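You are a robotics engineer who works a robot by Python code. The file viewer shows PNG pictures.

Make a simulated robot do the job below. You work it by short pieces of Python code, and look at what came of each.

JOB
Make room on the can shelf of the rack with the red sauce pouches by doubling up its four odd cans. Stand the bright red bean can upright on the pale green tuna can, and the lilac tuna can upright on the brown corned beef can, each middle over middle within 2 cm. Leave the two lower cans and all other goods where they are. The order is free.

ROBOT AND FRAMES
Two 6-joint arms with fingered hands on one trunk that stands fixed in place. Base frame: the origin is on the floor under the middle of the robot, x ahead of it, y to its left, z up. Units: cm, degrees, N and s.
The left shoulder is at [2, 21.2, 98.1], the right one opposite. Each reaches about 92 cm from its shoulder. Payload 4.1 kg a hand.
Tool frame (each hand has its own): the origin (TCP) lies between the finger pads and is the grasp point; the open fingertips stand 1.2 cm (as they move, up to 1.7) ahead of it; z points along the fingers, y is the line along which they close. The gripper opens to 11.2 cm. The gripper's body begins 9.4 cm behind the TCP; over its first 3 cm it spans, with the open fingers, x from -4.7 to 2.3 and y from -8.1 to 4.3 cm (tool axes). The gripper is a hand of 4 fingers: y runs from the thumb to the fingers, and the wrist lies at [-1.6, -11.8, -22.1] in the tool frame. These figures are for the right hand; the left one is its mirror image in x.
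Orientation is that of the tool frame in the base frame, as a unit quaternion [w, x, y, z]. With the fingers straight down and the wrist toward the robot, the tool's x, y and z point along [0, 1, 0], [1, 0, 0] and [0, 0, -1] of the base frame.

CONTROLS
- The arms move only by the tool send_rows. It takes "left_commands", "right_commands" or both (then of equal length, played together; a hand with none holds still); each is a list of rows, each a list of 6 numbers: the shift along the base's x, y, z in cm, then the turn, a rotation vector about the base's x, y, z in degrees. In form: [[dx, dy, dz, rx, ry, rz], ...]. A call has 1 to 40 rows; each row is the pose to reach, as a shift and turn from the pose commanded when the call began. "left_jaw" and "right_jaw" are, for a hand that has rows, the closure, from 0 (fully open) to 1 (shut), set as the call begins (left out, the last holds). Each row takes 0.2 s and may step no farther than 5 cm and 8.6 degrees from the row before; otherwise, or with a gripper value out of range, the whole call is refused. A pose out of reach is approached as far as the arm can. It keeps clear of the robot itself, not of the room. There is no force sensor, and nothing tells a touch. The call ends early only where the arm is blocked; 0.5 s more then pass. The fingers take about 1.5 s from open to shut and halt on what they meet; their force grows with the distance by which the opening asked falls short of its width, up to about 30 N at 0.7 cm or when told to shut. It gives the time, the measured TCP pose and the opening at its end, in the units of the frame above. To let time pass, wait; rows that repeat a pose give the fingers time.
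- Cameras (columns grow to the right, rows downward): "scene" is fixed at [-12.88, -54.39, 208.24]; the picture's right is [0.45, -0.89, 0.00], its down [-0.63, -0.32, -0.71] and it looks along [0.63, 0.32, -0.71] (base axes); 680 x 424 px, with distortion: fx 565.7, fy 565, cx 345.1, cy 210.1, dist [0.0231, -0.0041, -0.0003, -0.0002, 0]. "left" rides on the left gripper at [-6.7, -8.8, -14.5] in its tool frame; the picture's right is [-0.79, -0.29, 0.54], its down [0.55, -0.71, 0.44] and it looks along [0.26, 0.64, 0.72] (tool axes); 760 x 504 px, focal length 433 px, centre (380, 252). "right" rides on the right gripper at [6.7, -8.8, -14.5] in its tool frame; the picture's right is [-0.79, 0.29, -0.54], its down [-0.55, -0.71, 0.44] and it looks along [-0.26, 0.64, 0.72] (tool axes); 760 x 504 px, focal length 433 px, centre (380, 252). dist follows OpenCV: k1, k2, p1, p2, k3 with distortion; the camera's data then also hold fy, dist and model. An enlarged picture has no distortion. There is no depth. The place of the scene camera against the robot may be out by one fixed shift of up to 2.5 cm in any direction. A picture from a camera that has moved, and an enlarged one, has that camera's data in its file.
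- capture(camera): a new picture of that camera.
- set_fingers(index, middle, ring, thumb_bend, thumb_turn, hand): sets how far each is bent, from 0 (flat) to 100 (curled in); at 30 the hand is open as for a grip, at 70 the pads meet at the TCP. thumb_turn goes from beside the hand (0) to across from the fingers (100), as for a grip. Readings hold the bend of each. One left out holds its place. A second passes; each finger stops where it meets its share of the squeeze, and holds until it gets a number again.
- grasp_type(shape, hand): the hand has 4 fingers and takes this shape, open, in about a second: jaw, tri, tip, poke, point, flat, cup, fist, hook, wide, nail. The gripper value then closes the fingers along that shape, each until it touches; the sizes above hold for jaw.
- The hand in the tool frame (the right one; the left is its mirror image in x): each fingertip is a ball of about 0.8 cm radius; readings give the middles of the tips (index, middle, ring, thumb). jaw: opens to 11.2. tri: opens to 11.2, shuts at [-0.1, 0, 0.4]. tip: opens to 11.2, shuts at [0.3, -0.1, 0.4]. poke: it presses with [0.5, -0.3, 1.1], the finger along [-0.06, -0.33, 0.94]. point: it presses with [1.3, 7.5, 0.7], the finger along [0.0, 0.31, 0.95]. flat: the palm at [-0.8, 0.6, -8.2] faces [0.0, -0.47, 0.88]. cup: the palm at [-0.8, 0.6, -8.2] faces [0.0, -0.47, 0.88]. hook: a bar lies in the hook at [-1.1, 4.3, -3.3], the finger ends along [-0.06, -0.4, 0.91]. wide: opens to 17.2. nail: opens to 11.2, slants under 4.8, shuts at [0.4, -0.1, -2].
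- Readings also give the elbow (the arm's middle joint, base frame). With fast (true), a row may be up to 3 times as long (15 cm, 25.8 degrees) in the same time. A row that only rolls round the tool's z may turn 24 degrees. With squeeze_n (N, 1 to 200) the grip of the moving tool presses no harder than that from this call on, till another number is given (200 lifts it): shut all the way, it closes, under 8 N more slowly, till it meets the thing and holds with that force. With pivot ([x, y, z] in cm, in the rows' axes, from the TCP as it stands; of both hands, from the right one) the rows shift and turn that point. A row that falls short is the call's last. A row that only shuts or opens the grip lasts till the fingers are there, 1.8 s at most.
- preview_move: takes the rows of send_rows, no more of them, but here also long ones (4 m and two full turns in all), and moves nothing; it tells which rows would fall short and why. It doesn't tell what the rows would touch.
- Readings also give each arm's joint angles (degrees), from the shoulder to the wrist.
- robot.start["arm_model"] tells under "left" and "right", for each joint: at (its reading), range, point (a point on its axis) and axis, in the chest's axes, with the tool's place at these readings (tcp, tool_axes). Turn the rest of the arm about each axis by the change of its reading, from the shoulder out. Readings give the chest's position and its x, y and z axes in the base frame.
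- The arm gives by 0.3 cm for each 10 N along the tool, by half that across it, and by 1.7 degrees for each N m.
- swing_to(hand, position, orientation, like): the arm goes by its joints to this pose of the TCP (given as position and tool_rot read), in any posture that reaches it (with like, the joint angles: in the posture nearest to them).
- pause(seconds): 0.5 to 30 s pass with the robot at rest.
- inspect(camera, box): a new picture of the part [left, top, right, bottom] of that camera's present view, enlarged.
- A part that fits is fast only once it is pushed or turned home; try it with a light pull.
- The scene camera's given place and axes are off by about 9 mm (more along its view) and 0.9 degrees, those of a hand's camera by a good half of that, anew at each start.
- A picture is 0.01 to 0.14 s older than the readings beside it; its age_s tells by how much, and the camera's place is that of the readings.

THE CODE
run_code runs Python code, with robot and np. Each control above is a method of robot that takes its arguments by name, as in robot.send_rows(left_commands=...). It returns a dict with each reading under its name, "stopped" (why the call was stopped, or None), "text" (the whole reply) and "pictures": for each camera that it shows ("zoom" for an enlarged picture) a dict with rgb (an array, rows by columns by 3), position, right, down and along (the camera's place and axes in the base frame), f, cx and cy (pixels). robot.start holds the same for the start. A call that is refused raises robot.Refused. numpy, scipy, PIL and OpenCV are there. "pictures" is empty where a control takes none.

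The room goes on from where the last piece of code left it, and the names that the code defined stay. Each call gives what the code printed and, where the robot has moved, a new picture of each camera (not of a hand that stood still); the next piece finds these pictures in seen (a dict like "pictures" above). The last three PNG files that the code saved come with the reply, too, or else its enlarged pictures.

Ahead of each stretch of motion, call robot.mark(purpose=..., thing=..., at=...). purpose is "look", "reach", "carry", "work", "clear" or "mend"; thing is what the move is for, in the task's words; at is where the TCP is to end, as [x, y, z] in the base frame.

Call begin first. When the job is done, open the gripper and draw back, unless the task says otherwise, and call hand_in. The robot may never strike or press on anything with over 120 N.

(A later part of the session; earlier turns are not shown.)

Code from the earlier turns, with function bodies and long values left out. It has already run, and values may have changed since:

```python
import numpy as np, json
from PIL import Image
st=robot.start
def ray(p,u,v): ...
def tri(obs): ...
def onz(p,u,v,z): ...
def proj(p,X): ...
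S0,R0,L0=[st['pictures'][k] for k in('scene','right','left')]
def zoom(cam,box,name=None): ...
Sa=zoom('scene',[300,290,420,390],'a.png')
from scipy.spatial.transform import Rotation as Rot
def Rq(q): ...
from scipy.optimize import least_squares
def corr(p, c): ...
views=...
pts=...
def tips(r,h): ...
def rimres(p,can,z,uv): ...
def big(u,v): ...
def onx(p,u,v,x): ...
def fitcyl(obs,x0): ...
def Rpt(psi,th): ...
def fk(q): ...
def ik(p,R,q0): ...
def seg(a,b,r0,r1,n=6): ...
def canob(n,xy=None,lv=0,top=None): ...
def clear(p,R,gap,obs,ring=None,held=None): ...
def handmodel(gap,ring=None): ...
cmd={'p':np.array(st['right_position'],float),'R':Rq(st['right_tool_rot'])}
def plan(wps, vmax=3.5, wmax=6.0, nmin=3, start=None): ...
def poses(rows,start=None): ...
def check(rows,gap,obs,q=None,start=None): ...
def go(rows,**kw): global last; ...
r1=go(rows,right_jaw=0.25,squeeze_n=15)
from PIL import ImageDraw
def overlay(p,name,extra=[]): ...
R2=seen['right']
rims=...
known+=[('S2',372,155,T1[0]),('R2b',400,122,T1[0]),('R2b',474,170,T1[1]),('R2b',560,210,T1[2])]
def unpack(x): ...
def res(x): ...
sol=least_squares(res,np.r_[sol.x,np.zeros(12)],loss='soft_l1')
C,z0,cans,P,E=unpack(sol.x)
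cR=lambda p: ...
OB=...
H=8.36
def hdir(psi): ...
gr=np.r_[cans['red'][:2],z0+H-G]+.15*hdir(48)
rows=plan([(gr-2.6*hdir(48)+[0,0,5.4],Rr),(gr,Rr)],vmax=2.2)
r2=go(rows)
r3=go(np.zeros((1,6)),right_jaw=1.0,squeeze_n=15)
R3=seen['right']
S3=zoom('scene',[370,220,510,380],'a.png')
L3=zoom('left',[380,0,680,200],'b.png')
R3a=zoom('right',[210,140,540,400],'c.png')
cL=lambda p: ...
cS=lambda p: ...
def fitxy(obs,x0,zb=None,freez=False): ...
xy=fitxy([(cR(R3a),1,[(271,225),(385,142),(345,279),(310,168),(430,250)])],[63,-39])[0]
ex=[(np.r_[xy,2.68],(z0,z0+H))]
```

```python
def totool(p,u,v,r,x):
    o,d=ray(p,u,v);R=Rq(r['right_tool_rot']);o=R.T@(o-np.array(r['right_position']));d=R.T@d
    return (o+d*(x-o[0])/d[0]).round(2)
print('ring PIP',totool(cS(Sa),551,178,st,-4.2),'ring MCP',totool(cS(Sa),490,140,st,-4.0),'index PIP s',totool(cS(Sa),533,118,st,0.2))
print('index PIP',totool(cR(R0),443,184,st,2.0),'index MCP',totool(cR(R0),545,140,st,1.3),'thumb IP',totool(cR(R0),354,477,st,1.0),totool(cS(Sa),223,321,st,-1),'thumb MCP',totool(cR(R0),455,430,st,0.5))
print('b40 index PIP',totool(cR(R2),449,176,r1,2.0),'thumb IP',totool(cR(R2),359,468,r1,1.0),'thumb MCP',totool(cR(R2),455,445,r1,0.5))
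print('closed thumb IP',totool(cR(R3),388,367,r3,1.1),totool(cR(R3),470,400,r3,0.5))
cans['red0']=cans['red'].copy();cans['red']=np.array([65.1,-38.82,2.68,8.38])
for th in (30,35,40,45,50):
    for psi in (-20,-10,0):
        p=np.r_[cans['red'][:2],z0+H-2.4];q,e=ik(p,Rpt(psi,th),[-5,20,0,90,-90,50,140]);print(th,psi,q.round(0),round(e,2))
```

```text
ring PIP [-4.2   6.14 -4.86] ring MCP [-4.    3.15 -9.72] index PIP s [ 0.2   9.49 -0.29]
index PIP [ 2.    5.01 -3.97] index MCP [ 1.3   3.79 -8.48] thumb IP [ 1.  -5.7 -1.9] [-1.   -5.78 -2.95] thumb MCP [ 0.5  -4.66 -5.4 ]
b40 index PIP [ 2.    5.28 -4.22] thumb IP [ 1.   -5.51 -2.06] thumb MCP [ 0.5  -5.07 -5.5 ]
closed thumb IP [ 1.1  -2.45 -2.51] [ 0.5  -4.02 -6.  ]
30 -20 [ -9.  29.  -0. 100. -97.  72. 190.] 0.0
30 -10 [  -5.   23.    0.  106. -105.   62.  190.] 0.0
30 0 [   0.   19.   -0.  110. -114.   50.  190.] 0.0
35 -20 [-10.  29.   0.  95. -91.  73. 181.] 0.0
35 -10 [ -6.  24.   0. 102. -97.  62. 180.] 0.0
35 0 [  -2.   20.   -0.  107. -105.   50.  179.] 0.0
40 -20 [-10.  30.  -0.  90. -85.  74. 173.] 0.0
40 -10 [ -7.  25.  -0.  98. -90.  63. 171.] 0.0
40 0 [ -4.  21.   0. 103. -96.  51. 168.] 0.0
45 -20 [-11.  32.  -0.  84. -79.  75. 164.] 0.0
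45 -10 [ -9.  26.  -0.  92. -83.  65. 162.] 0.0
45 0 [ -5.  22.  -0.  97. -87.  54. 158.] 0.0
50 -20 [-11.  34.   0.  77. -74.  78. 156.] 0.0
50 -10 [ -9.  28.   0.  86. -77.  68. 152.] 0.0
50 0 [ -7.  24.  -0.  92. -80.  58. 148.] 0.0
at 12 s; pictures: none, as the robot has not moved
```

```python
print('middle PIP',totool(cS(Sa),533,118,st,-2.0))
def handmodel(gap,ring=None):
    h=gap/2+.75;S={}
    for nm,x,kb,zk,zt in (('index',1.0,5.6,-4.2,.5),('middle',-1.1,6.9,-4.3,.4),('ring',-3.25,6.3,-4.8,0)):
        k=kb-(6.4-h)*.35
        S[nm]=seg([x,h,zt],[x,k,zk],.85,1.15,8)+seg([x,k,zk],[x,3.3,-9],1.15,1.4)
    k=-6.0+(6.4-h)*.55
    S['thumb']=seg([0,-h,.35],[0,k,-2.3],.85,1.15)+seg([0,k,-2.3],[0,-4.9,-5.6],1.15,1.3)+seg([0,-4.9,-5.6],[0,-3.8,-10],1.3,2.2)
    S['palm']=sum([seg([x,2.2,-9.5],[x,-4,-13],2.1,2.4) for x in (0.3,-1.3,-2.7)],[])
    S['wrist']=seg([-1.6,-6.8,-15.5],[-1.6,-11.8,-22.1],4.6,5.2)
    S['cam']=seg([6.7,-8.8,-14.5],[2,-8,-16],2.,1.5)
    return {k:np.array(v) for k,v in S.items()}
obs3={**OB,**{n:canob(n) for n in ('green','lilac','brown')}}
for psi in (-12,-16,-20,-24):
    for a in (.3,.5):
        p=np.r_[cans['red'][:2],z0+H-2.4]-a*hdir(psi)
        print(psi,a,ik(p,Rpt(psi,45),[-5,20,0,90,-90,50,140])[0].round(0),clear(p,Rpt(psi,45),6.7,obs3)[:4])
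Rr2=Rpt(-18,45)
gr=np.r_[cans['red'][:2],z0+H-2.4]-.45*hdir(-18)
pre=gr-4.6*hdir(-18)+[0,0,2.6]
rows_up=np.array([[0,0,0,0,0,0],[0,0,0.4,0,0,0],[.05,-.15,1.4,0,0,0],[.1,-.3,2.7,0,0,0],[0,-.3,4.0,0,0,0]],float)
s1=poses(rows_up)[-1]
rest=plan([(np.array([58.2,-36.8,116.8]),Rpt(32,45)),(np.array([58.8,-36.8,116.]),Rpt(0,45)),(pre,Rr2)],vmax=2.2,wmax=7,start=s1)
def torows(PS): return np.array([np.r_[p-cmd['p'],Rot.from_matrix(R@cmd['R'].T).as_rotvec(degrees=True)] for p,R in PS])
rows=np.r_[rows_up,torows(poses(rest,s1))]
obsall={**obs3,'red':canob('red')}
check(rows,9,obsall)
print(robot.preview_move(right_commands=rows.round(3).tolist())['text'])
```

```text
middle PIP [-2.    7.17 -5.02]
-12 0.3 [ -9.  27.   0.  91. -83.  67. 163.] [('brown', (0.0, 'index')), ('lilac', (0.8, 'thumb')), ('shelf', (2.8, 'ring')), ('pink', (5.4, 'cam'))]
-12 0.5 [ -9.  27.  -0.  92. -83.  67. 163.] [('brown', (0.2, 'index')), ('lilac', (1.0, 'thumb')), ('shelf', (2.8, 'ring')), ('pink', (5.4, 'cam'))]
-16 0.3 [-10.  29.  -0.  88. -81.  71. 164.] [('brown', (0.2, 'index')), ('lilac', (0.5, 'thumb')), ('shelf', (2.8, 'ring')), ('pink', (4.2, 'wrist'))]
-16 0.5 [-10.  29.  -0.  89. -81.  71. 164.] [('brown', (0.4, 'index')), ('lilac', (0.7, 'thumb')), ('shelf', (2.8, 'ring')), ('pink', (4.3, 'wrist'))]
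-20 0.3 [-11.  31.   0.  85. -79.  76. 165.] [('lilac', (0.3, 'thumb')), ('brown', (0.5, 'index')), ('shelf', (2.8, 'ring')), ('pink', (2.9, 'wrist'))]
-20 0.5 [-11.  31.  -0.  86. -79.  76. 165.] [('lilac', (0.5, 'thumb')), ('brown', (0.6, 'index')), ('shelf', (2.8, 'ring')), ('pink', (3.1, 'wrist'))]
-24 0.3 [-12.  34.  -0.  81. -78.  80. 165.] [('lilac', (0.0, 'thumb')), ('brown', (0.7, 'index')), ('pink', (1.7, 'wrist')), ('flat', (2.0, 'wrist'))]
-24 0.5 [-12.  33.  -0.  82. -78.  80. 166.] [('lilac', (0.2, 'thumb')), ('brown', (0.9, 'index')), ('pink', (1.8, 'wrist')), ('flat', (2.1, 'wrist'))]
[ 58.8 -36.6 111.3] [  5.   9.  -0. 100. -23.  15.  61.] 0.0 [('red', (-1.7, 'index')), ('brown', (2.7, 'middle'))]
[ 58.8 -36.6 111.7] [  5.   8.  -0. 100. -22.  16.  60.] 0.0 [('red', (-1.7, 'index')), ('brown', (2.7, 'middle'))]
[ 58.8 -36.8 112.7] [  5.   8.  -0.  98. -21.  18.  59.] 0.0 [('red', (-1.5, 'index')), ('brown', (2.7, 'middle'))]
[ 58.9 -36.9 114. ] [  4.   8.  -0.  95. -19.  21.  57.] 0.0 [('red', (-0.2, 'middle')), ('brown', (2.8, 'middle'))]
[ 58.8 -36.9 115.3] [  4.   8.   0.  93. -19.  23.  57.] 0.0 [('red', (0.0, 'middle')), ('brown', (3.3, 'middle'))]
[ 58.7 -36.9 115.5] [  3.   7.  -0.  95. -24.  22.  64.] 0.0 [('red', (0.4, 'middle')), ('brown', (3.5, 'middle'))]
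[ 58.5 -36.9 116. ] [  2.   6.   0.  99. -40.  21.  82.] 0.0 [('red', (1.1, 'middle')), ('brown', (4.0, 'middle'))]
[ 58.2 -36.8 116.7] [  1.   4.  -0. 104. -59.  23. 105.] 0.0 [('red', (2.1, 'middle')), ('brown', (4.6, 'middle'))]
[ 58.2 -36.8 116.8] [ -1.   4.   0. 107. -73.  27. 122.] 0.0 [('red', (2.7, 'middle')), ('brown', (4.9, 'middle'))]
[ 58.3 -36.8 116.7] [ -3.   5.   0. 108. -79.  34. 134.] 0.0 [('red', (3.0, 'index')), ('brown', (5.1, 'index'))]
[ 58.4 -36.8 116.6] [ -6.   6.   0. 108. -83.  41. 142.] 0.0 [('red', (3.2, 'index')), ('brown', (5.1, 'index'))]
[ 58.5 -36.8 116.4] [ -8.   8.  -0. 107. -84.  49. 148.] 0.0 [('red', (3.3, 'index')), ('brown', (5.2, 'index'))]
[ 58.7 -36.8 116.1] [-11.  11.   0. 106. -83.  56. 153.] 0.0 [('red', (3.5, 'index')), ('brown', (5.3, 'index'))]
[ 59.  -36.8 115.8] [-13.  14.   0. 103. -82.  63. 158.] 0.0 [('red', (3.6, 'index')), ('brown', (5.4, 'index'))]
[ 59.4 -37.  115.1] [-14.  17.   0. 100. -81.  69. 161.] 0.0 [('red', (3.4, 'index')), ('brown', (5.2, 'index'))]
[ 59.9 -37.1 114.5] [-14.  20.  -0.  98. -80.  73. 164.] 0.0 [('red', (3.2, 'index')), ('brown', (4.9, 'index'))]
[ 60.2 -37.2 114. ] [-14.  22.  -0.  96. -79.  76. 165.] 0.0 [('red', (3.1, 'index')), ('brown', (4.8, 'index'))]
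[ 60.3 -37.3 113.9] [-15.  23.  -0.  95. -79.  77. 166.] 0.0 [('red', (3.1, 'index')), ('lilac', (4.8, 'thumb'))]
every row is in reach
right fingertips at the last pose, as now bent (base frame): [[59.5, -42.8, 114.4], [58.7, -40.6, 112.8], [57.0, -40.2, 111.6], [60.5, -36.8, 114.2]]
at 14 s; pictures: scene
```

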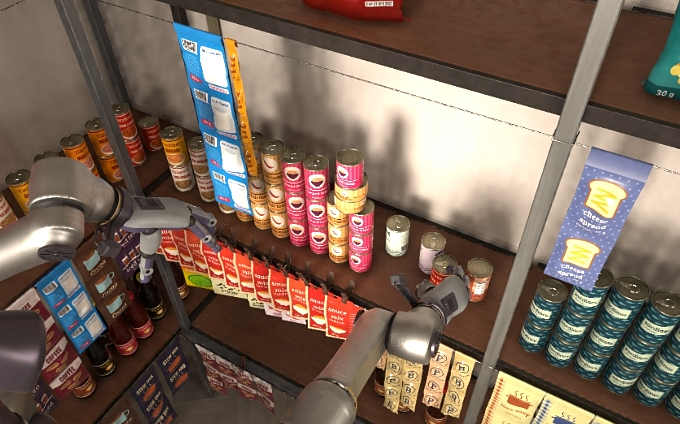

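```python
robot.mark(purpose='mend',thing='bright red bean can',at=pre.round(1).tolist())
r=robot.set_fingers(index=36,middle=49,ring=48,thumb_bend=47,hand='right');print(r['right_fingertips'],r['right_bend'],r['right_position'])
rows_up=np.array([[0,0,0.6,0,0,0],[.05,-.15,1.7,0,0,0],[0,-.3,2.9,0,0,0],[-.3,-.3,4.1,0,0,0],[-.6,-.3,4.8,0,0,0]],float)
r4=go(rows_up);print(r4['right_fingertips'])
if np.linalg.norm(np.array(r4['right_position'])-cmd['p'])<.4:
    rows=plan([(np.array([58.7,-36.8,115.8]),Rpt(0,45)),(pre,Rr2)],vmax=2.2,wmax=6.5)
    r5=go(rows,right_jaw=0.42);print(r5['right_fingertips'],r5['right_bend'])
```

```text
[[1.24, 6.19, 0.22], [-1.1, 3.72, 0.42], [-3.15, 3.95, -0.07], [-0.42, -3.93, 0.31]] [32.0, 49.0, 48.0, 47.0, 100.0] [58.85, -36.96, 113.04]
t 16.8 stopped None pos [58.21, -36.91, 116.1] cmd [ 58.19 -36.93 116.06] rot err [ 0.25 -0.28 -0.22] gap 8.62 q [3.2, 6.5, 0.0, 93.3, -18.9, 23.8, 57.5]
[[1.19, 5.78, 0.35], [-1.1, 3.72, 0.42], [-3.15, 3.95, -0.07], [-0.42, -3.93, 0.31]]
t 19.9 stopped None pos [60.3, -37.24, 113.84] cmd [ 60.3  -37.26 113.86] rot err [-0.1  -0.01 -0.11] gap 6.51 q [-14.7, 22.9, 0.0, 95.3, -78.8, 76.8, 166.3]
[[0.93, 3.92, 0.49], [-1.07, 3.99, 0.51], [-3.2, 4.04, -0.02], [-0.03, -4.06, 0.35]] [47.0, 47.0, 47.0, 47.0, 100.0]
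at 20 s; pictures: scene, right
```

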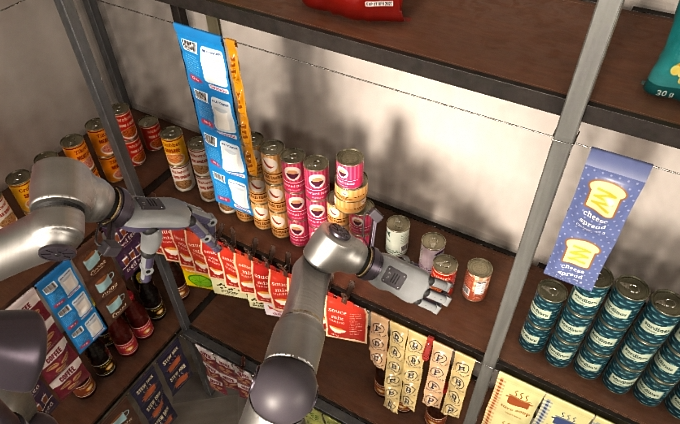

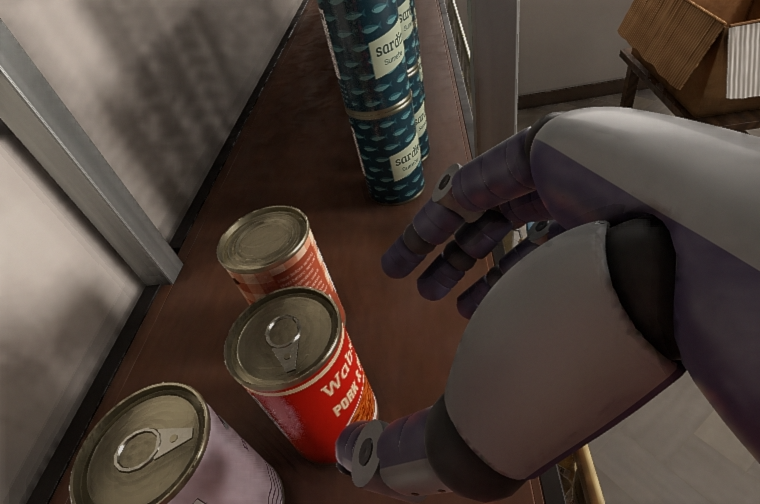

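```python
R5=seen['right']
R5a=zoom('right',[190,195,450,470]);R5b=zoom('right',[50,360,300,504]);S5=zoom('scene',[400,220,500,320])
overlay(cR(R5a),'a.png');overlay(cR(R5b),'b.png');overlay(cS(S5),'c.png')
T5=tips(r5,'right');print(proj(cR(R5a),T5),proj(cS(S5),T5))
```

```text
[[518.79 130.09]
 [579.9  169.73]
 [655.32 203.03]
 [454.79 461.9 ]] [[335.77 273.03]
 [315.65 308.85]
 [289.83 346.61]
 [194.76 199.41]]
at 20 s; pictures: a.png, b.png, c.png
```

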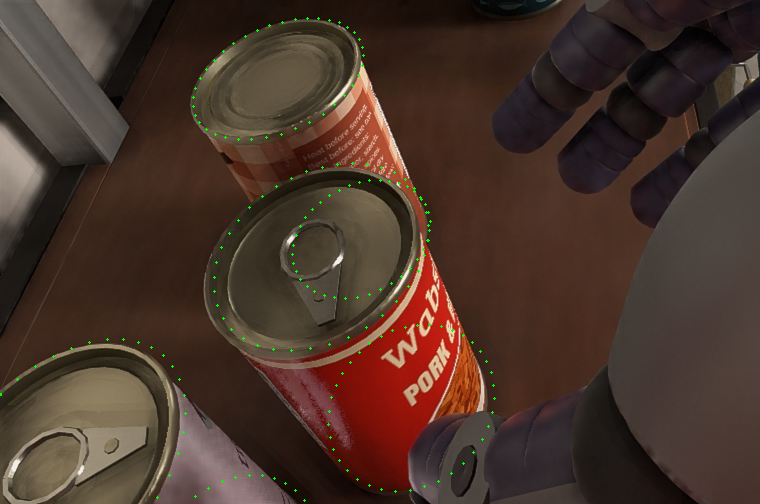

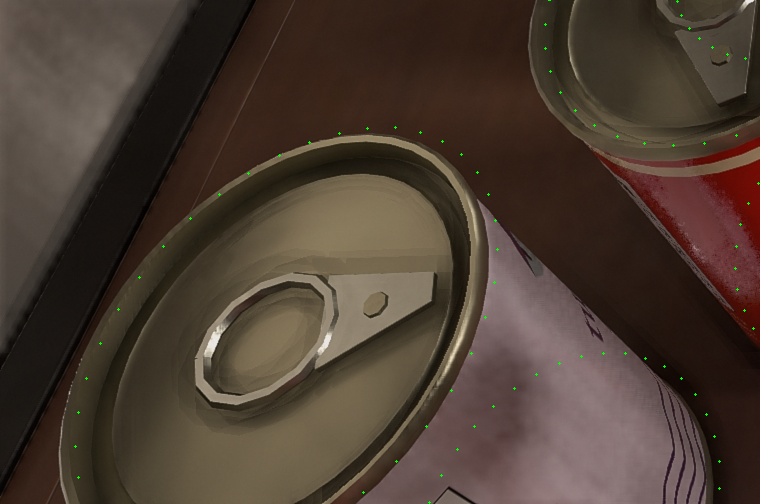

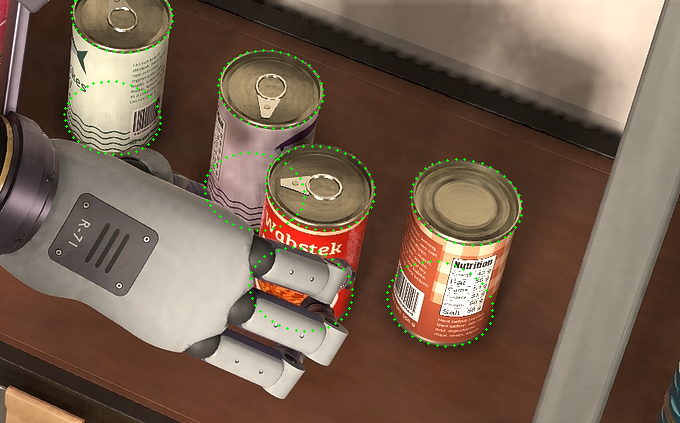

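```python
rims=[(('red0' if n=='red' else n),a,b,c) for n,a,b,c in rims]
names=['green','lilac','red0','brown','red']
views.update({'R3a':('r3',R3a),'R5a':('r5',R5a),'R5b':('r5',R5b),'S5':('s',S5)})
rims+=[('red',1,'R5a',[(204,282),(330,168),(426,230),(290,362)]),('brown',1,'R5a',[(191,105),(305,19),(361,55),(245,141)]),
('lilac',1,'R5b',[(59,445),(370,134),(489,250),(200,203),(420,435)]),('lilac',0,'R5b',[(712,470)]),('red',1,'R5b',[(528,50),(660,160)]),
('red',1,'S5',[(266,182),(315,145),(375,192),(325,231)]),('brown',1,'S5',[(411,196),(460,160),(521,207),(472,244)]),('brown',0,'S5',[(445,345)]),
('lilac',1,'R3a',[(85,205),(205,124),(260,160),(140,240)]),('lilac',0,'R3a',[(240,421)])]
known+=[('R5a',520,127,T5[0]),('R5a',584,168,T5[1])]
extra_keys=['r','r2','r3','r5']
def unpack(x):
    C={'s':x[0:6],'R':x[6:12],'l':x[12:18]};z0=x[18]
    cans={n:x[19+4*i:23+4*i] for i,n in enumerate(names)};m=19+4*len(names)
    k=m+3*len(pts);E=x[k:].reshape(-1,6)
    for key,e in zip(extra_keys,E): C[key]=C['R']+e
    return C,z0,cans,x[m:k].reshape(-1,3),E
sol=least_squares(res,np.r_[sol.x[:35],[65.15,-38.8,2.68,8.38],sol.x[35:],np.zeros(12)],loss='soft_l1')
C,z0,cans,P,E=unpack(sol.x)
print(C,z0,cans,E,sep='\n');print(np.abs(sol.fun).max())
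gr=np.r_[cans['red'][:2],z0+H-2.4]-.45*hdir(-18)
rows=plan([(gr-2.2*hdir(-18)+[0,0,.8],Rr2),(gr,Rr2)],vmax=1.3)
obsall={**OB,**{n:canob(n) for n in ('green','lilac','brown','red')}}
check(rows,6.5,obsall);print(gr)
```

```text
{'s': array([-0.37,  0.28,  0.67, -0.34, -0.13,  2.3 ]), 'R': array([ 0.33, -0.05,  0.59, -0.65,  0.21,  0.49]), 'l': array([-0.98, -0.39,  0.15, -0.31, -0.02,  0.33]), 'r': array([ 0.36, -0.05,  0.6 , -0.64,  0.22,  0.48]), 'r2': array([ 0.35, -0.02,  0.66, -0.64,  0.18,  0.48]), 'r3': array([ 0.3 , -0.11,  0.59, -0.72,  0.22,  0.49]), 'r5': array([ 0.33, -0.01,  0.55, -0.65,  0.22,  0.56])}
105.18196629633144
{'green': array([ 71.86, -25.5 ,   2.67,   8.32]), 'lilac': array([ 70.39, -34.4 ,   2.7 ,   8.31]), 'red0': array([ 58.81, -36.75,   2.68,   8.38]), 'brown': array([ 67.49, -45.63,   2.69,   8.42]), 'red': array([ 65.34, -38.83,   2.75,   8.31])}
[[ 0.03 -0.    0.01  0.02  0.01 -0.02]
 [ 0.02  0.02  0.07  0.02 -0.03 -0.01]
 [-0.03 -0.07 -0.   -0.07  0.01 -0.01]
 [-0.    0.04 -0.04  0.    0.01  0.06]]
2.7899653542833915
[ 60.7 -37.4 113.5] [-14.  24.  -0.  95. -79.  76. 166.] 0.0 [('red', (2.0, 'index')), ('brown', (4.6, 'index'))]
[ 61.6 -37.6 112.7] [-13.  25.   0.  93. -80.  75. 166.] 0.0 [('red', (1.4, 'index')), ('brown', (3.7, 'index'))]
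[ 62.6 -37.9 112.1] [-12.  27.  -0.  92. -80.  75. 166.] 0.0 [('red', (0.9, 'index')), ('brown', (2.7, 'index'))]
[ 63.6 -38.3 111.6] [-12.  28.  -0.  90. -80.  74. 166.] 0.0 [('red', (0.5, 'index')), ('brown', (1.7, 'index'))]
[ 64.5 -38.6 111.2] [-11.  30.   0.  88. -80.  74. 165.] 0.0 [('red', (0.5, 'index')), ('brown', (0.8, 'index'))]
[ 64.9 -38.7 111.1] [-11.  30.   0.  87. -80.  73. 164.] 0.0 [('brown', (0.4, 'index')), ('lilac', (0.5, 'thumb'))]
[ 64.91 -38.69 111.14]
at 20 s; pictures: none, as the robot has not moved
```

```python
robot.mark(purpose='reach',thing='bright red bean can',at=gr.round(1).tolist())
r6=go(rows);print(r6['right_fingertips'],r6['right_bend'])
```

```text
t 21.5 stopped None pos [64.96, -38.61, 111.12] cmd [ 64.91 -38.69 111.14] rot err [ 0.01  0.02 -0.05] gap 6.51 q [-10.7, 30.3, 0.0, 86.8, -80.2, 73.6, 164.4]
[[0.93, 3.92, 0.49], [-1.07, 3.99, 0.51], [-3.2, 4.04, -0.02], [-0.03, -4.06, 0.35]] [47.0, 47.0, 47.0, 47.0, 100.0]
at 22 s; pictures: scene, right
```

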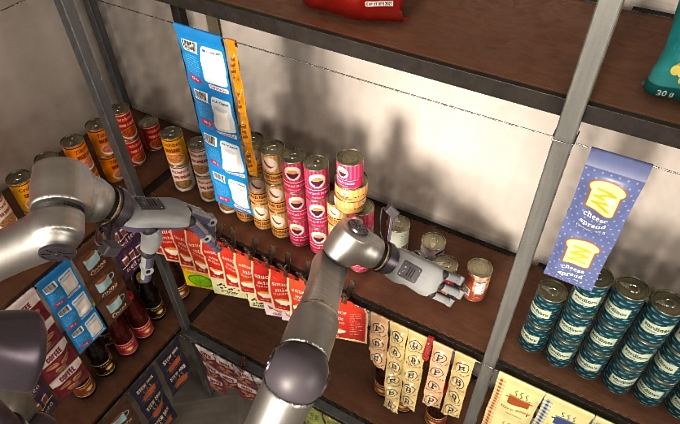

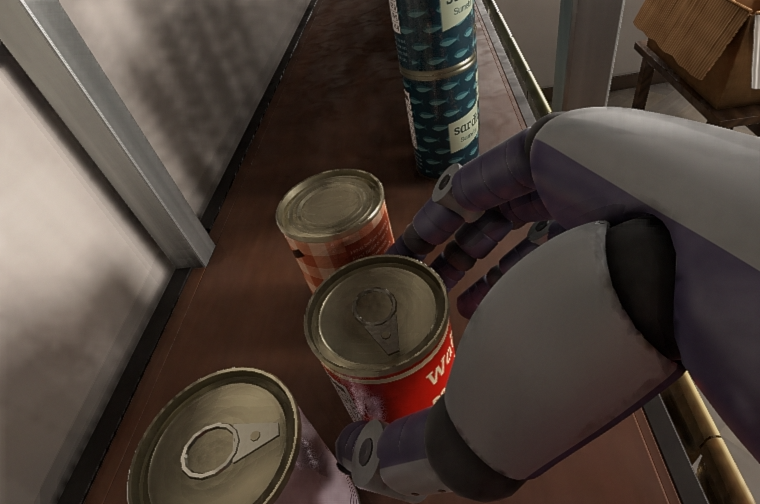

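```python
R6=seen['right']
print('before',fitxy([(cR(R6),1,[(304,325),(385,255),(449,302),(365,383)])],[65,-39,105],freez=True))
r7=robot.set_fingers(index=70,middle=70,thumb_bend=70,hand='right');last=r7
print(r7['right_fingertips'],r7['right_bend'],r7['right_finger_gap'],r7['right_position'])
R7a=zoom('right',[260,160,540,480]);overlay(cR(R7a),'a.png')
S7=zoom('scene',[400,220,500,320]);overlay(cS(S7),'b.png')
```

```text
before (array([ 65.41, -38.3 , 105.42]), array([-1.8,  2.6, -1.7,  1.7]))
[[1.0, 3.9, 0.65], [-1.19, 3.87, 0.88], [-3.2, 4.04, -0.02], [-0.11, -2.48, 0.51]] [46.0, 46.0, 47.0, 63.0, 100.0] 5.0 [65.05, -38.5, 111.51]
at 23 s; pictures: scene, right, a.png, b.png
```

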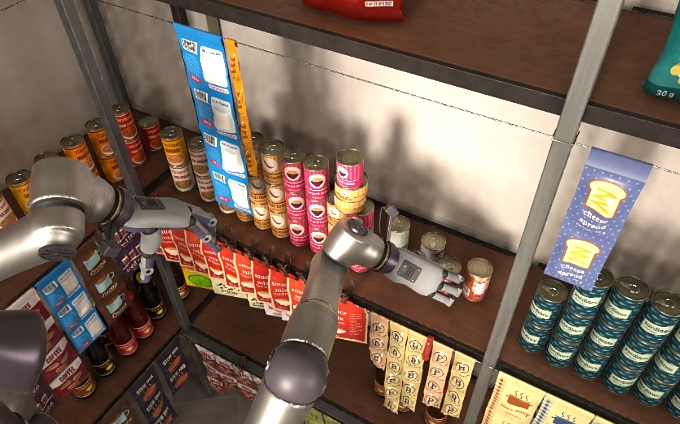

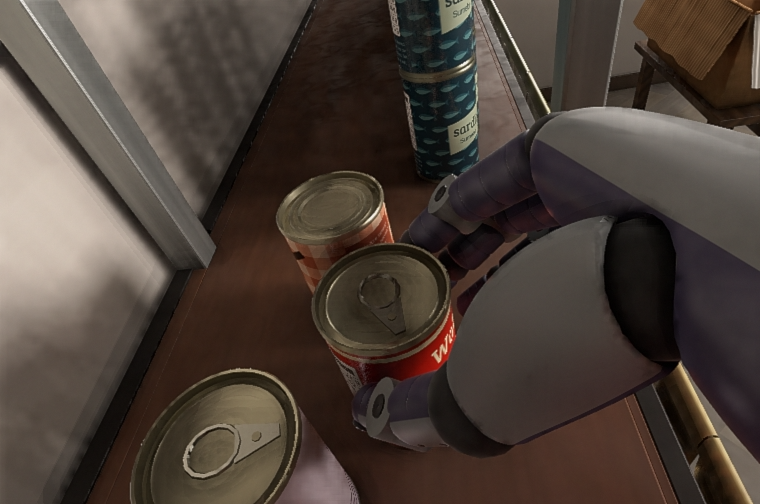

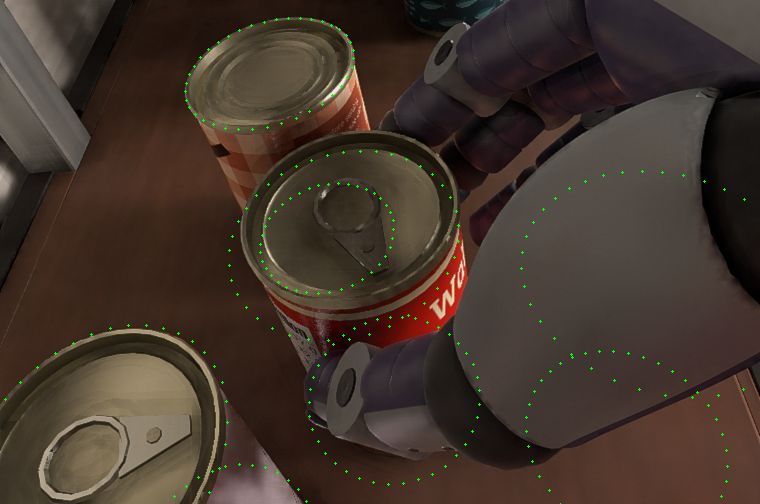

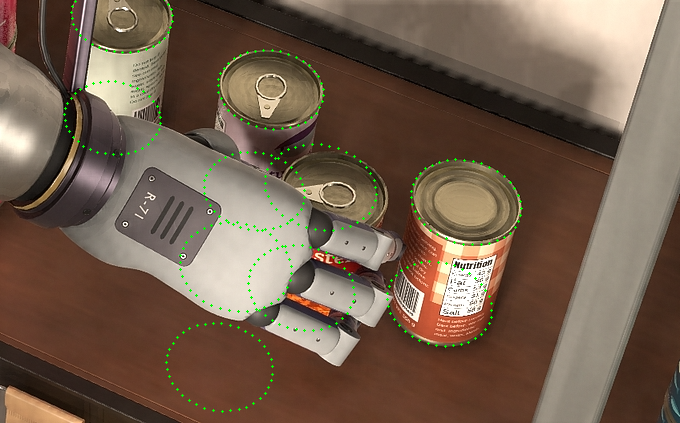

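```python
robot.mark(purpose='carry',thing='bright red bean can',at=[71.6,-25.9,119.6])
rows=plan([(cmd['p']+[-.4,.15,5],Rr2),(cmd['p']+[-.4,.5,10.2],Rpt(-8,45))],vmax=2.2)
r8=go(rows);print(r8['right_fingertips'],r8['right_bend'])
R8a=zoom('right',[280,220,490,430],'a.png');S8=zoom('scene',[400,195,510,305],'b.png');L8=zoom('left',[380,0,580,130],'c.png')
```

```text
t 24.6 stopped None pos [64.69, -38.22, 121.34] cmd [ 64.51 -38.19 121.34] rot err [-0.04  0.05 -0.59] gap 5.01 q [-14.1, 25.6, 0.0, 74.8, -74.9, 72.3, 142.8]
[[0.94, 3.9, 0.84], [-1.09, 3.92, 0.96], [-3.2, 4.04, -0.02], [-0.43, -2.52, 0.47]] [45.0, 46.0, 47.0, 63.0, 100.0]
at 25 s; pictures: scene, right, a.png, b.png, c.png
```

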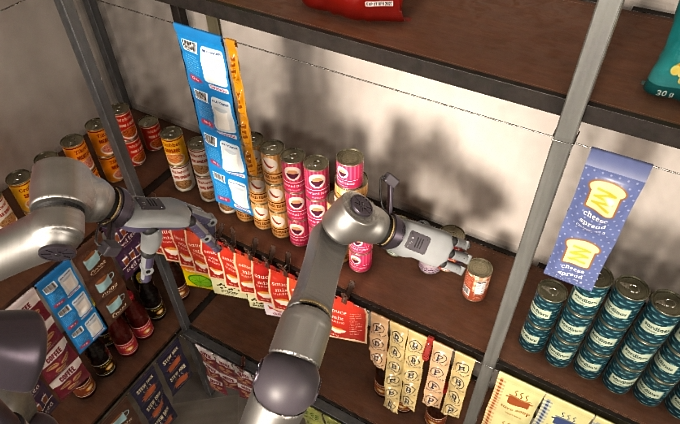

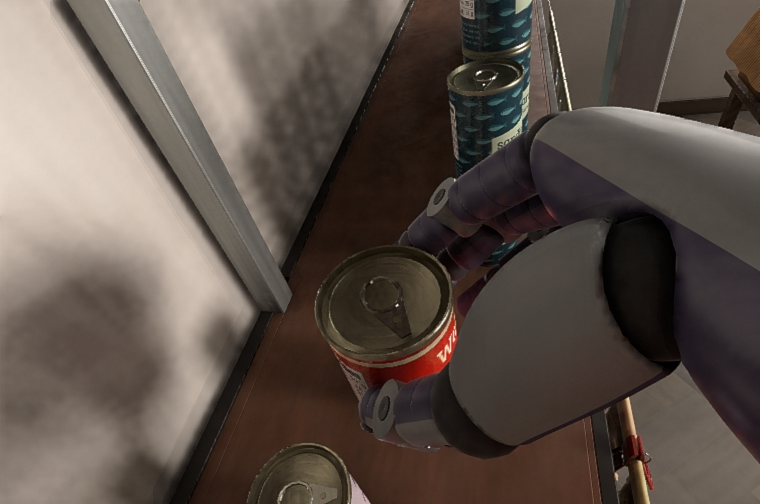

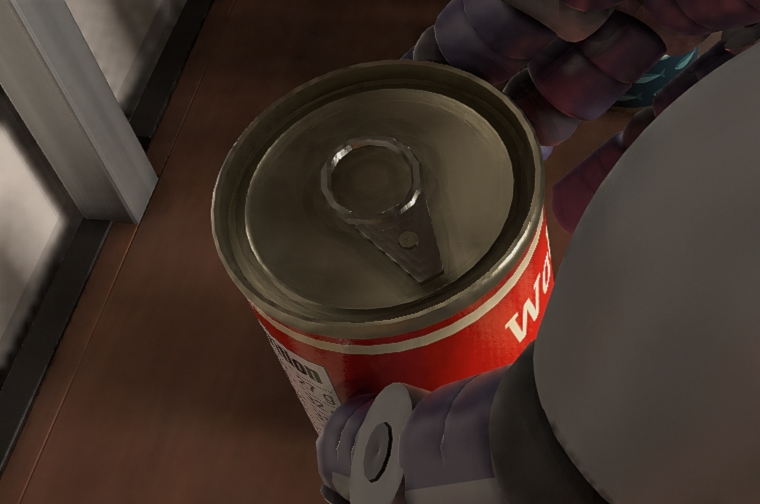

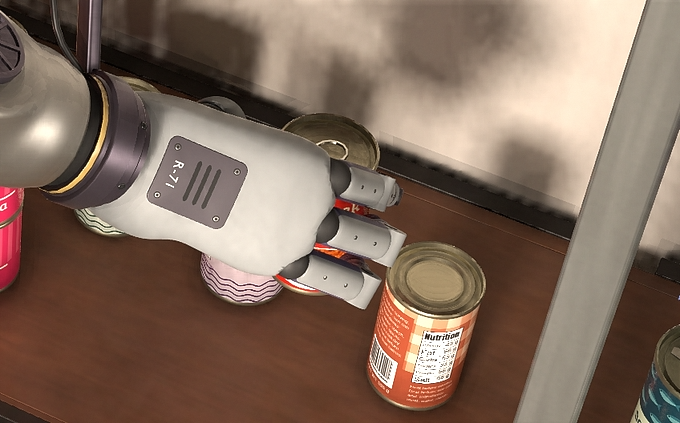

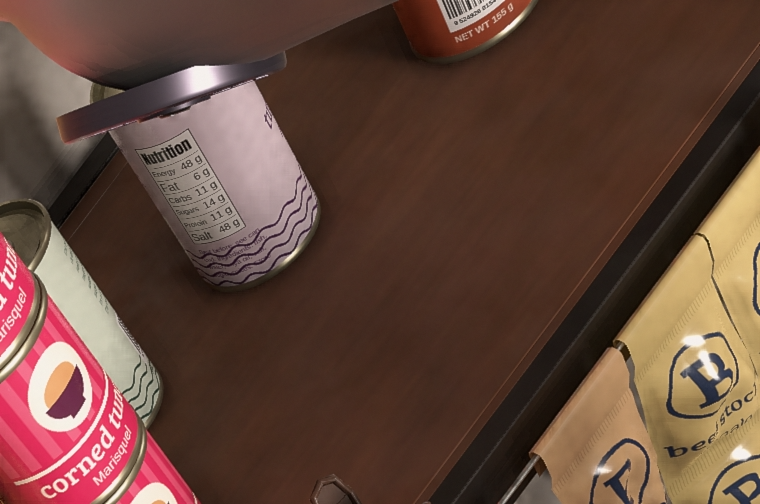

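```python
def axis(tx,ty):
    a=np.array([np.tan(np.radians(tx)),np.tan(np.radians(ty)),1]);return a/np.linalg.norm(a)
def circ(c,a,r,n=720):
    e1=np.cross(a,[0,1,0]);e1/=np.linalg.norm(e1);e2=np.cross(a,e1);t=np.linspace(0,2*np.pi,n)[:,None]
    return c+r*(np.cos(t)*e1+np.sin(t)*e2)
def circres(p,c,a,r,uv):
    out=[]
    for u,v in uv:
        def f(u,v):
            o,d=ray(p,u,v);X=o+d*((c-o)@a)/(d@a);return np.linalg.norm(X-c)-r
        f0=f(u,v);out.append(f0/np.hypot(f(u+1,v)-f0,f(u,v+1)-f0))
    return out
def silres(p,c,a,r,uv):
    out=[]
    for u,v in uv:
        o,d=ray(p,u,v);n=np.cross(d,a);n/=np.linalg.norm(n);out.append((abs((o-c)@n)-r)*p['f']/np.linalg.norm(o-c))
    return out
def fitcan(circs,sils,x0,prior=6):
    def r(x):
        a=axis(*x[3:]);out=[]
        for p,dep,uv,w in circs: out+=[e/w for e in circres(p,x[:3]-dep*a,a,2.69,uv)]
        for p,uv,w in sils: out+=[e/w for e in silres(p,x[:3],a,2.62,uv)]
        return out+list(x[3:]/prior)
    s=least_squares(r,x0);return s.x,s.fun.round(1),np.sqrt(np.diag(np.linalg.inv(s.jac.T@s.jac))).round(2)
def drawcan(p,x,name,others=()):
    im=Image.fromarray(p['rgb']).copy();d=ImageDraw.Draw(im)
    for xx,col in [(x,(0,255,255))]+[(o,(0,255,0)) for o in others]:
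        a=axis(*xx[3:])
        for dep in (0,H):
            for u,v in proj(p,circ(xx[:3]-dep*a,a,2.69,48)): d.ellipse([u-1,v-1,u+1,v+1],fill=col)
    im.save(name)
xr,f,sd=fitcan([(cR(R8a),0.05,[(211,212),(400,60),(546,185),(270,107),(500,96)],2),(cR(R8a),.25,[(350,338),(258,309),(480,292)],2),(cS(S8),0.05,[(285,127),(325,113),(379,157)],2),(cS(S8),H-.05,[(277,280),(310,295)],2)],[(cR(R8a),[(260,322),(316,430),(551,250)],2)],[65,-39,123.5,0,0])
print(xr,f,sd)
print('ref, before closing',fitcan([(cR(R6),.05,[(304,325),(385,255),(449,302)],.7),(cR(R6),.25,[(365,383)],.7)],[(cR(R6),[(351,418),(323,368)],.7)],[65,-39,113.5,0,0]))
drawcan(cR(R8a),xr,'a.png');drawcan(cS(S8),xr,'b.png')
```

```text
[ 65.   -39.13 123.51   1.24   0.64] [ 0.   0.7  1.7  0.6 -2.2  0.1  0.1 -1.4  0.  -0.2 -2.1 -0.1  0.9 -0.8 -0.1 -0.2  0.2  0.1] [0.02 0.03 0.05 0.46 0.52]
ref, before closing (array([ 65.46, -38.62, 113.48,  -1.44,   3.91]), array([-0.1,  0.1, -0.1,  0.1,  0. , -0. , -0.2,  0.7]), array([0.02, 0.06, 0.09, 0.89, 1.19]))
at 25 s; pictures: a.png, b.png
```

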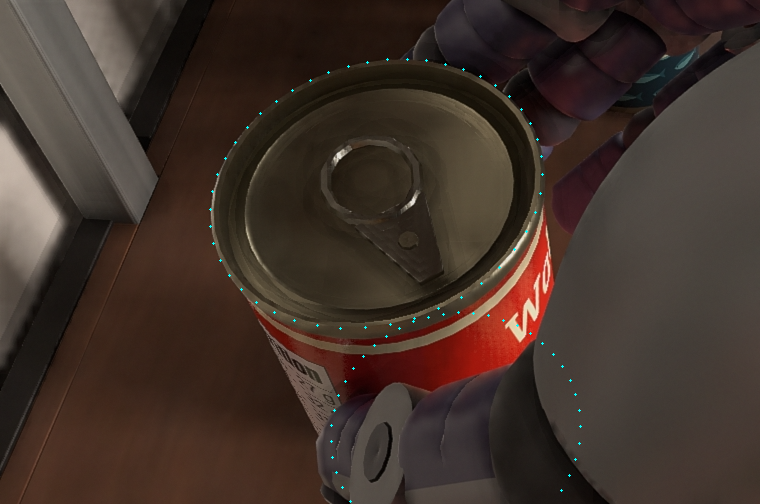

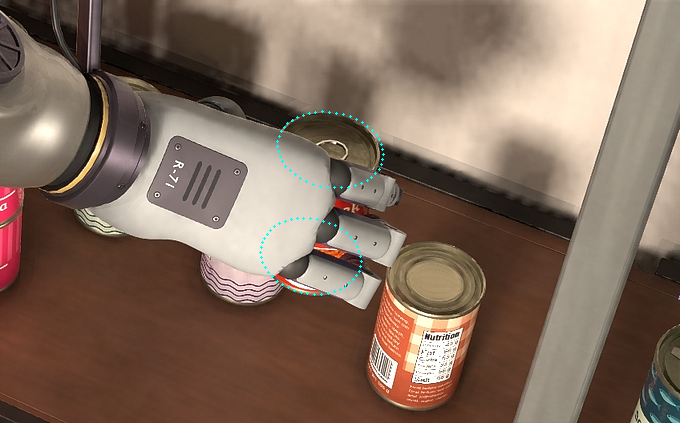

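```python
def inhand(x,r):
    R=Rq(r['right_tool_rot']);a=axis(*x[3:]);return R.T@(x[:3]-H*a-np.array(r['right_position'])),R.T@a
def placepose(bt,at,target,psi,th):
    R=Rpt(psi,th);a=R@at;v=np.cross(a,[0,0,1]);R=Rot.from_rotvec(v).as_matrix()@R
    return np.array(target)-R@bt,R
bt,at=inhand(xr,r8);print(bt,at)
_hm=handmodel
def handmodel(gap,ring=None):
    if np.ndim(gap)==0: return _hm(gap)
    M=_hm(2*(gap[0]-.75));M['thumb']=_hm(2*(gap[1]-.75))['thumb'];return M
tg=np.r_[cans['green'][:2],z0+8.33]
pg,Rg=placepose(bt,at,tg,60,45);print(pg)
rows=plan([(np.array([65.8,-36.8,121.6]),Rpt(22,45)),(np.array([68.6,-31.6,121.5]),Rpt(50,45)),(pg+[0,0,.9],Rg)],vmax=2.4,wmax=6.5)
obs3={**OB,**{n:canob(n) for n in ('green','lilac','brown')}}
check(rows,(4.0,2.6),obs3)
print('open',clear(pg,Rg,(5,3.6),obs3)[:4])
print(robot.preview_move(right_commands=rows.round(3).tolist())['text'])
```

```text
[-4.17  0.96  4.57] [ 0.72 -0.01 -0.69]
[ 70.9  -25.41 119.7 ]
[ 64.5 -38.2 121.4] [-14.  25.   0.  76. -75.  70. 142.] 0.0 [('brown', (6.1, 'ring')), ('lilac', (7.2, 'thumb'))]
[ 64.6 -38.1 121.4] [-13.  23.   0.  77. -75.  67. 140.] 0.0 [('brown', (5.9, 'ring')), ('lilac', (7.3, 'thumb'))]
[ 64.8 -38.  121.5] [-12.  21.   0.  80. -74.  62. 136.] 0.0 [('brown', (5.7, 'ring')), ('lilac', (7.4, 'thumb'))]
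[ 65.  -37.7 121.5] [-10.  20.  -0.  81. -72.  56. 131.] 0.0 [('brown', (5.5, 'ring')), ('lilac', (7.4, 'thumb'))]
[ 65.3 -37.4 121.6] [ -9.  18.  -0.  81. -69.  50. 125.] 0.0 [('brown', (5.4, 'ring')), ('lilac', (7.4, 'thumb'))]
[ 65.7 -36.9 121.6] [ -8.  18.  -0.  81. -65.  45. 117.] 0.0 [('brown', (5.3, 'ring')), ('lilac', (7.4, 'thumb'))]
[ 66.1 -36.4 121.6] [ -7.  18.   0.  79. -58.  40. 107.] 0.0 [('brown', (5.3, 'ring')), ('lilac', (7.0, 'ring'))]
[ 66.6 -35.5 121.6] [ -6.  19.   0.  75. -48.  38.  94.] 0.0 [('brown', (5.6, 'ring')), ('lilac', (6.2, 'ring'))]
[ 67.3 -34.3 121.6] [ -5.  21.   0.  70. -37.  38.  79.] 0.0 [('lilac', (5.3, 'ring')), ('brown', (6.2, 'ring'))]
[ 68.  -32.9 121.5] [ -5.  23.   0.  63. -26.  40.  66.] 0.0 [('lilac', (4.9, 'ring')), ('brown', (7.2, 'ring'))]
[ 68.7 -31.4 121.5] [ -5.  26.   0.  57. -19.  43.  57.] 0.0 [('lilac', (4.8, 'ring')), ('pink', (6.6, 'thumb'))]
[ 69.4 -29.7 121.3] [ -5.  28.  -0.  52. -14.  45.  51.] 0.0 [('lilac', (4.6, 'ring')), ('pink', (5.2, 'thumb'))]
[ 70. -28. 121.] [ -6.  30.   0.  49. -11.  47.  48.] 0.0 [('pink', (3.9, 'thumb')), ('lilac', (4.3, 'ring'))]
[ 70.5 -26.7 120.8] [-7. 32. -0. 47. -9. 48. 47.] 0.0 [('pink', (2.9, 'thumb')), ('lilac', (4.3, 'ring'))]
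[ 70.8 -25.8 120.7] [-7. 33. -0. 46. -8. 48. 46.] 0.0 [('pink', (2.3, 'thumb')), ('flat', (3.9, 'thumb'))]
[ 70.9 -25.4 120.6] [-7. 33.  0. 45. -8. 49. 46.] 0.0 [('pink', (2.1, 'thumb')), ('flat', (3.6, 'thumb'))]
open [('pink', (1.6, 'thumb')), ('flat', (3.4, 'thumb')), ('green', (3.5, 'ring')), ('lilac', (4.1, 'ring'))]
every row is in reach
right fingertips at the last pose, as now bent (base frame): [[74.9, -26.3, 120.7], [74.3, -27.4, 119.1], [73.2, -29.3, 118.3], [68.8, -24.1, 120.0]]
at 25 s; pictures: scene
```

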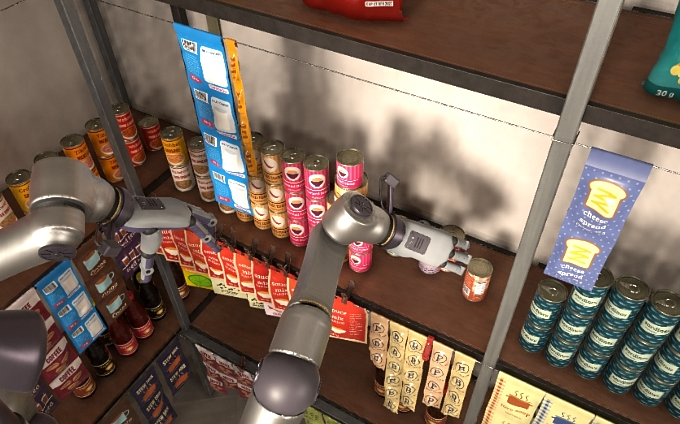

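```python
robot.mark(purpose='carry',thing='bright red bean can',at=pg.round(1).tolist())
r9=go(rows);print(r9['right_fingertips'],r9['right_bend'])
def heldx(r):
    R=Rq(r['right_tool_rot']);a=R@at;return np.r_[np.array(r['right_position'])+R@bt+H*a,np.degrees(np.arctan(a[:2]/a[2]))]
def canx(n): return np.r_[cans[n][:2],z0+cans[n][3],0,0]
R9a=zoom('right',[240,220,560,504]);S9=zoom('scene',[350,170,470,280]);L9=zoom('left',[290,0,470,130])
x9=heldx(r9);print(x9)
drawcan(cR(R9a),x9,'a.png',[canx('green')]);drawcan(cS(S9),x9,'b.png',[canx('green')]);drawcan(cL(L9),x9,'c.png',[canx('green')])
```

```text
t 28.2 stopped None pos [70.99, -25.24, 120.68] cmd [ 70.9  -25.41 120.6 ] rot err [ 0.02  0.21 -0.34] gap 5.0 q [-7.6, 32.8, 0.0, 46.1, -8.8, 48.3, 46.8]
[[0.94, 3.9, 0.84], [-1.09, 3.92, 0.96], [-3.2, 4.04, -0.02], [-0.34, -2.44, 0.53]] [45.0, 46.0, 47.0, 63.0, 100.0]
[ 71.96 -25.34 122.85   0.21  -0.02]
at 28 s; pictures: scene, right, a.png, b.png, c.png
```

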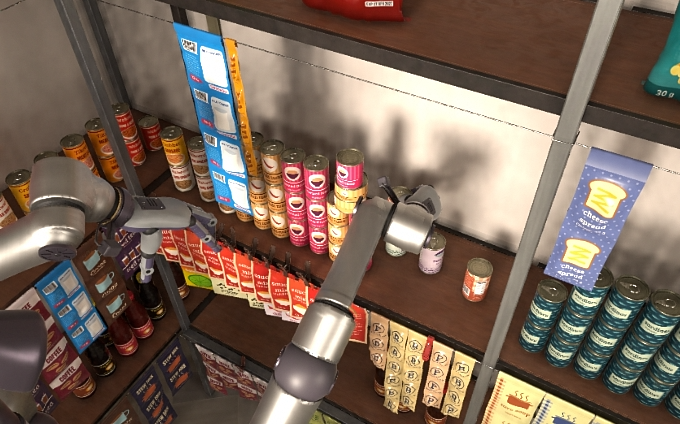

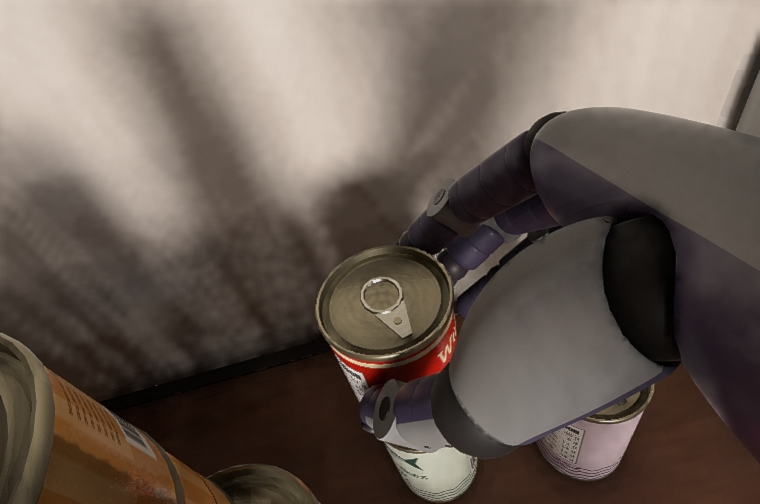

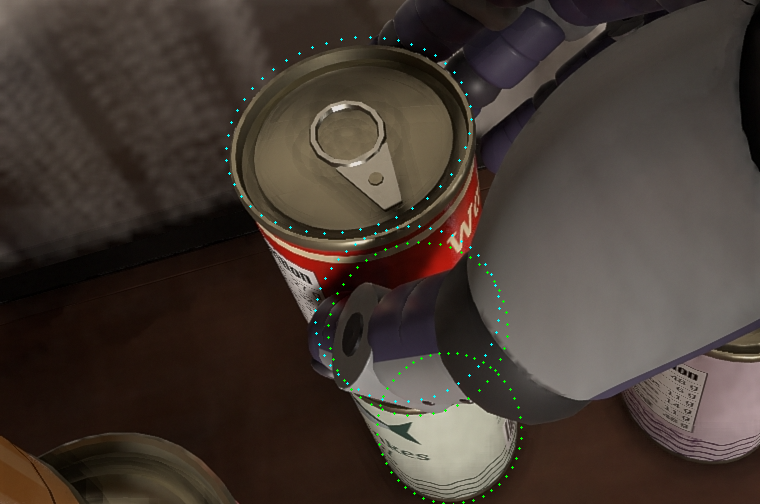

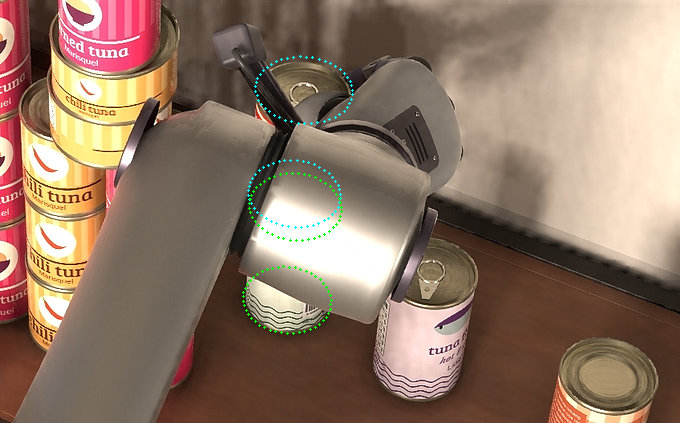

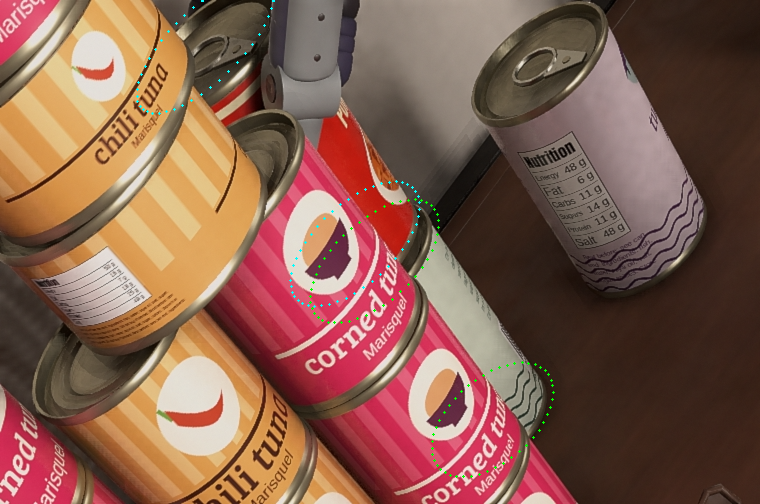

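```python
rows=np.array([[0,0,-.4,0,0,0],[0,0,-.8,0,0,0],[0,0,-1.05,0,0,0]],float)
r10=go(rows);print(r10['right_fingertips'],r10['right_bend'])
L10=zoom('left',[340,15,440,115],'a.png');R10a=zoom('right',[240,220,560,504],'b.png')
```

```text
t 29.2 stopped None pos [70.85, -25.39, 120.02] cmd [ 70.9  -25.41 119.55] rot err [ 0.14 -0.43 -0.43] gap 4.99 q [-7.2, 31.9, 0.0, 49.5, -8.7, 45.4, 46.7]
[[0.97, 3.91, 0.81], [-1.09, 3.92, 0.96], [-3.2, 4.04, -0.02], [-0.2, -2.4, 0.52]] [45.0, 46.0, 47.0, 63.0, 100.0]
at 29 s; pictures: scene, right, a.png, b.png
```

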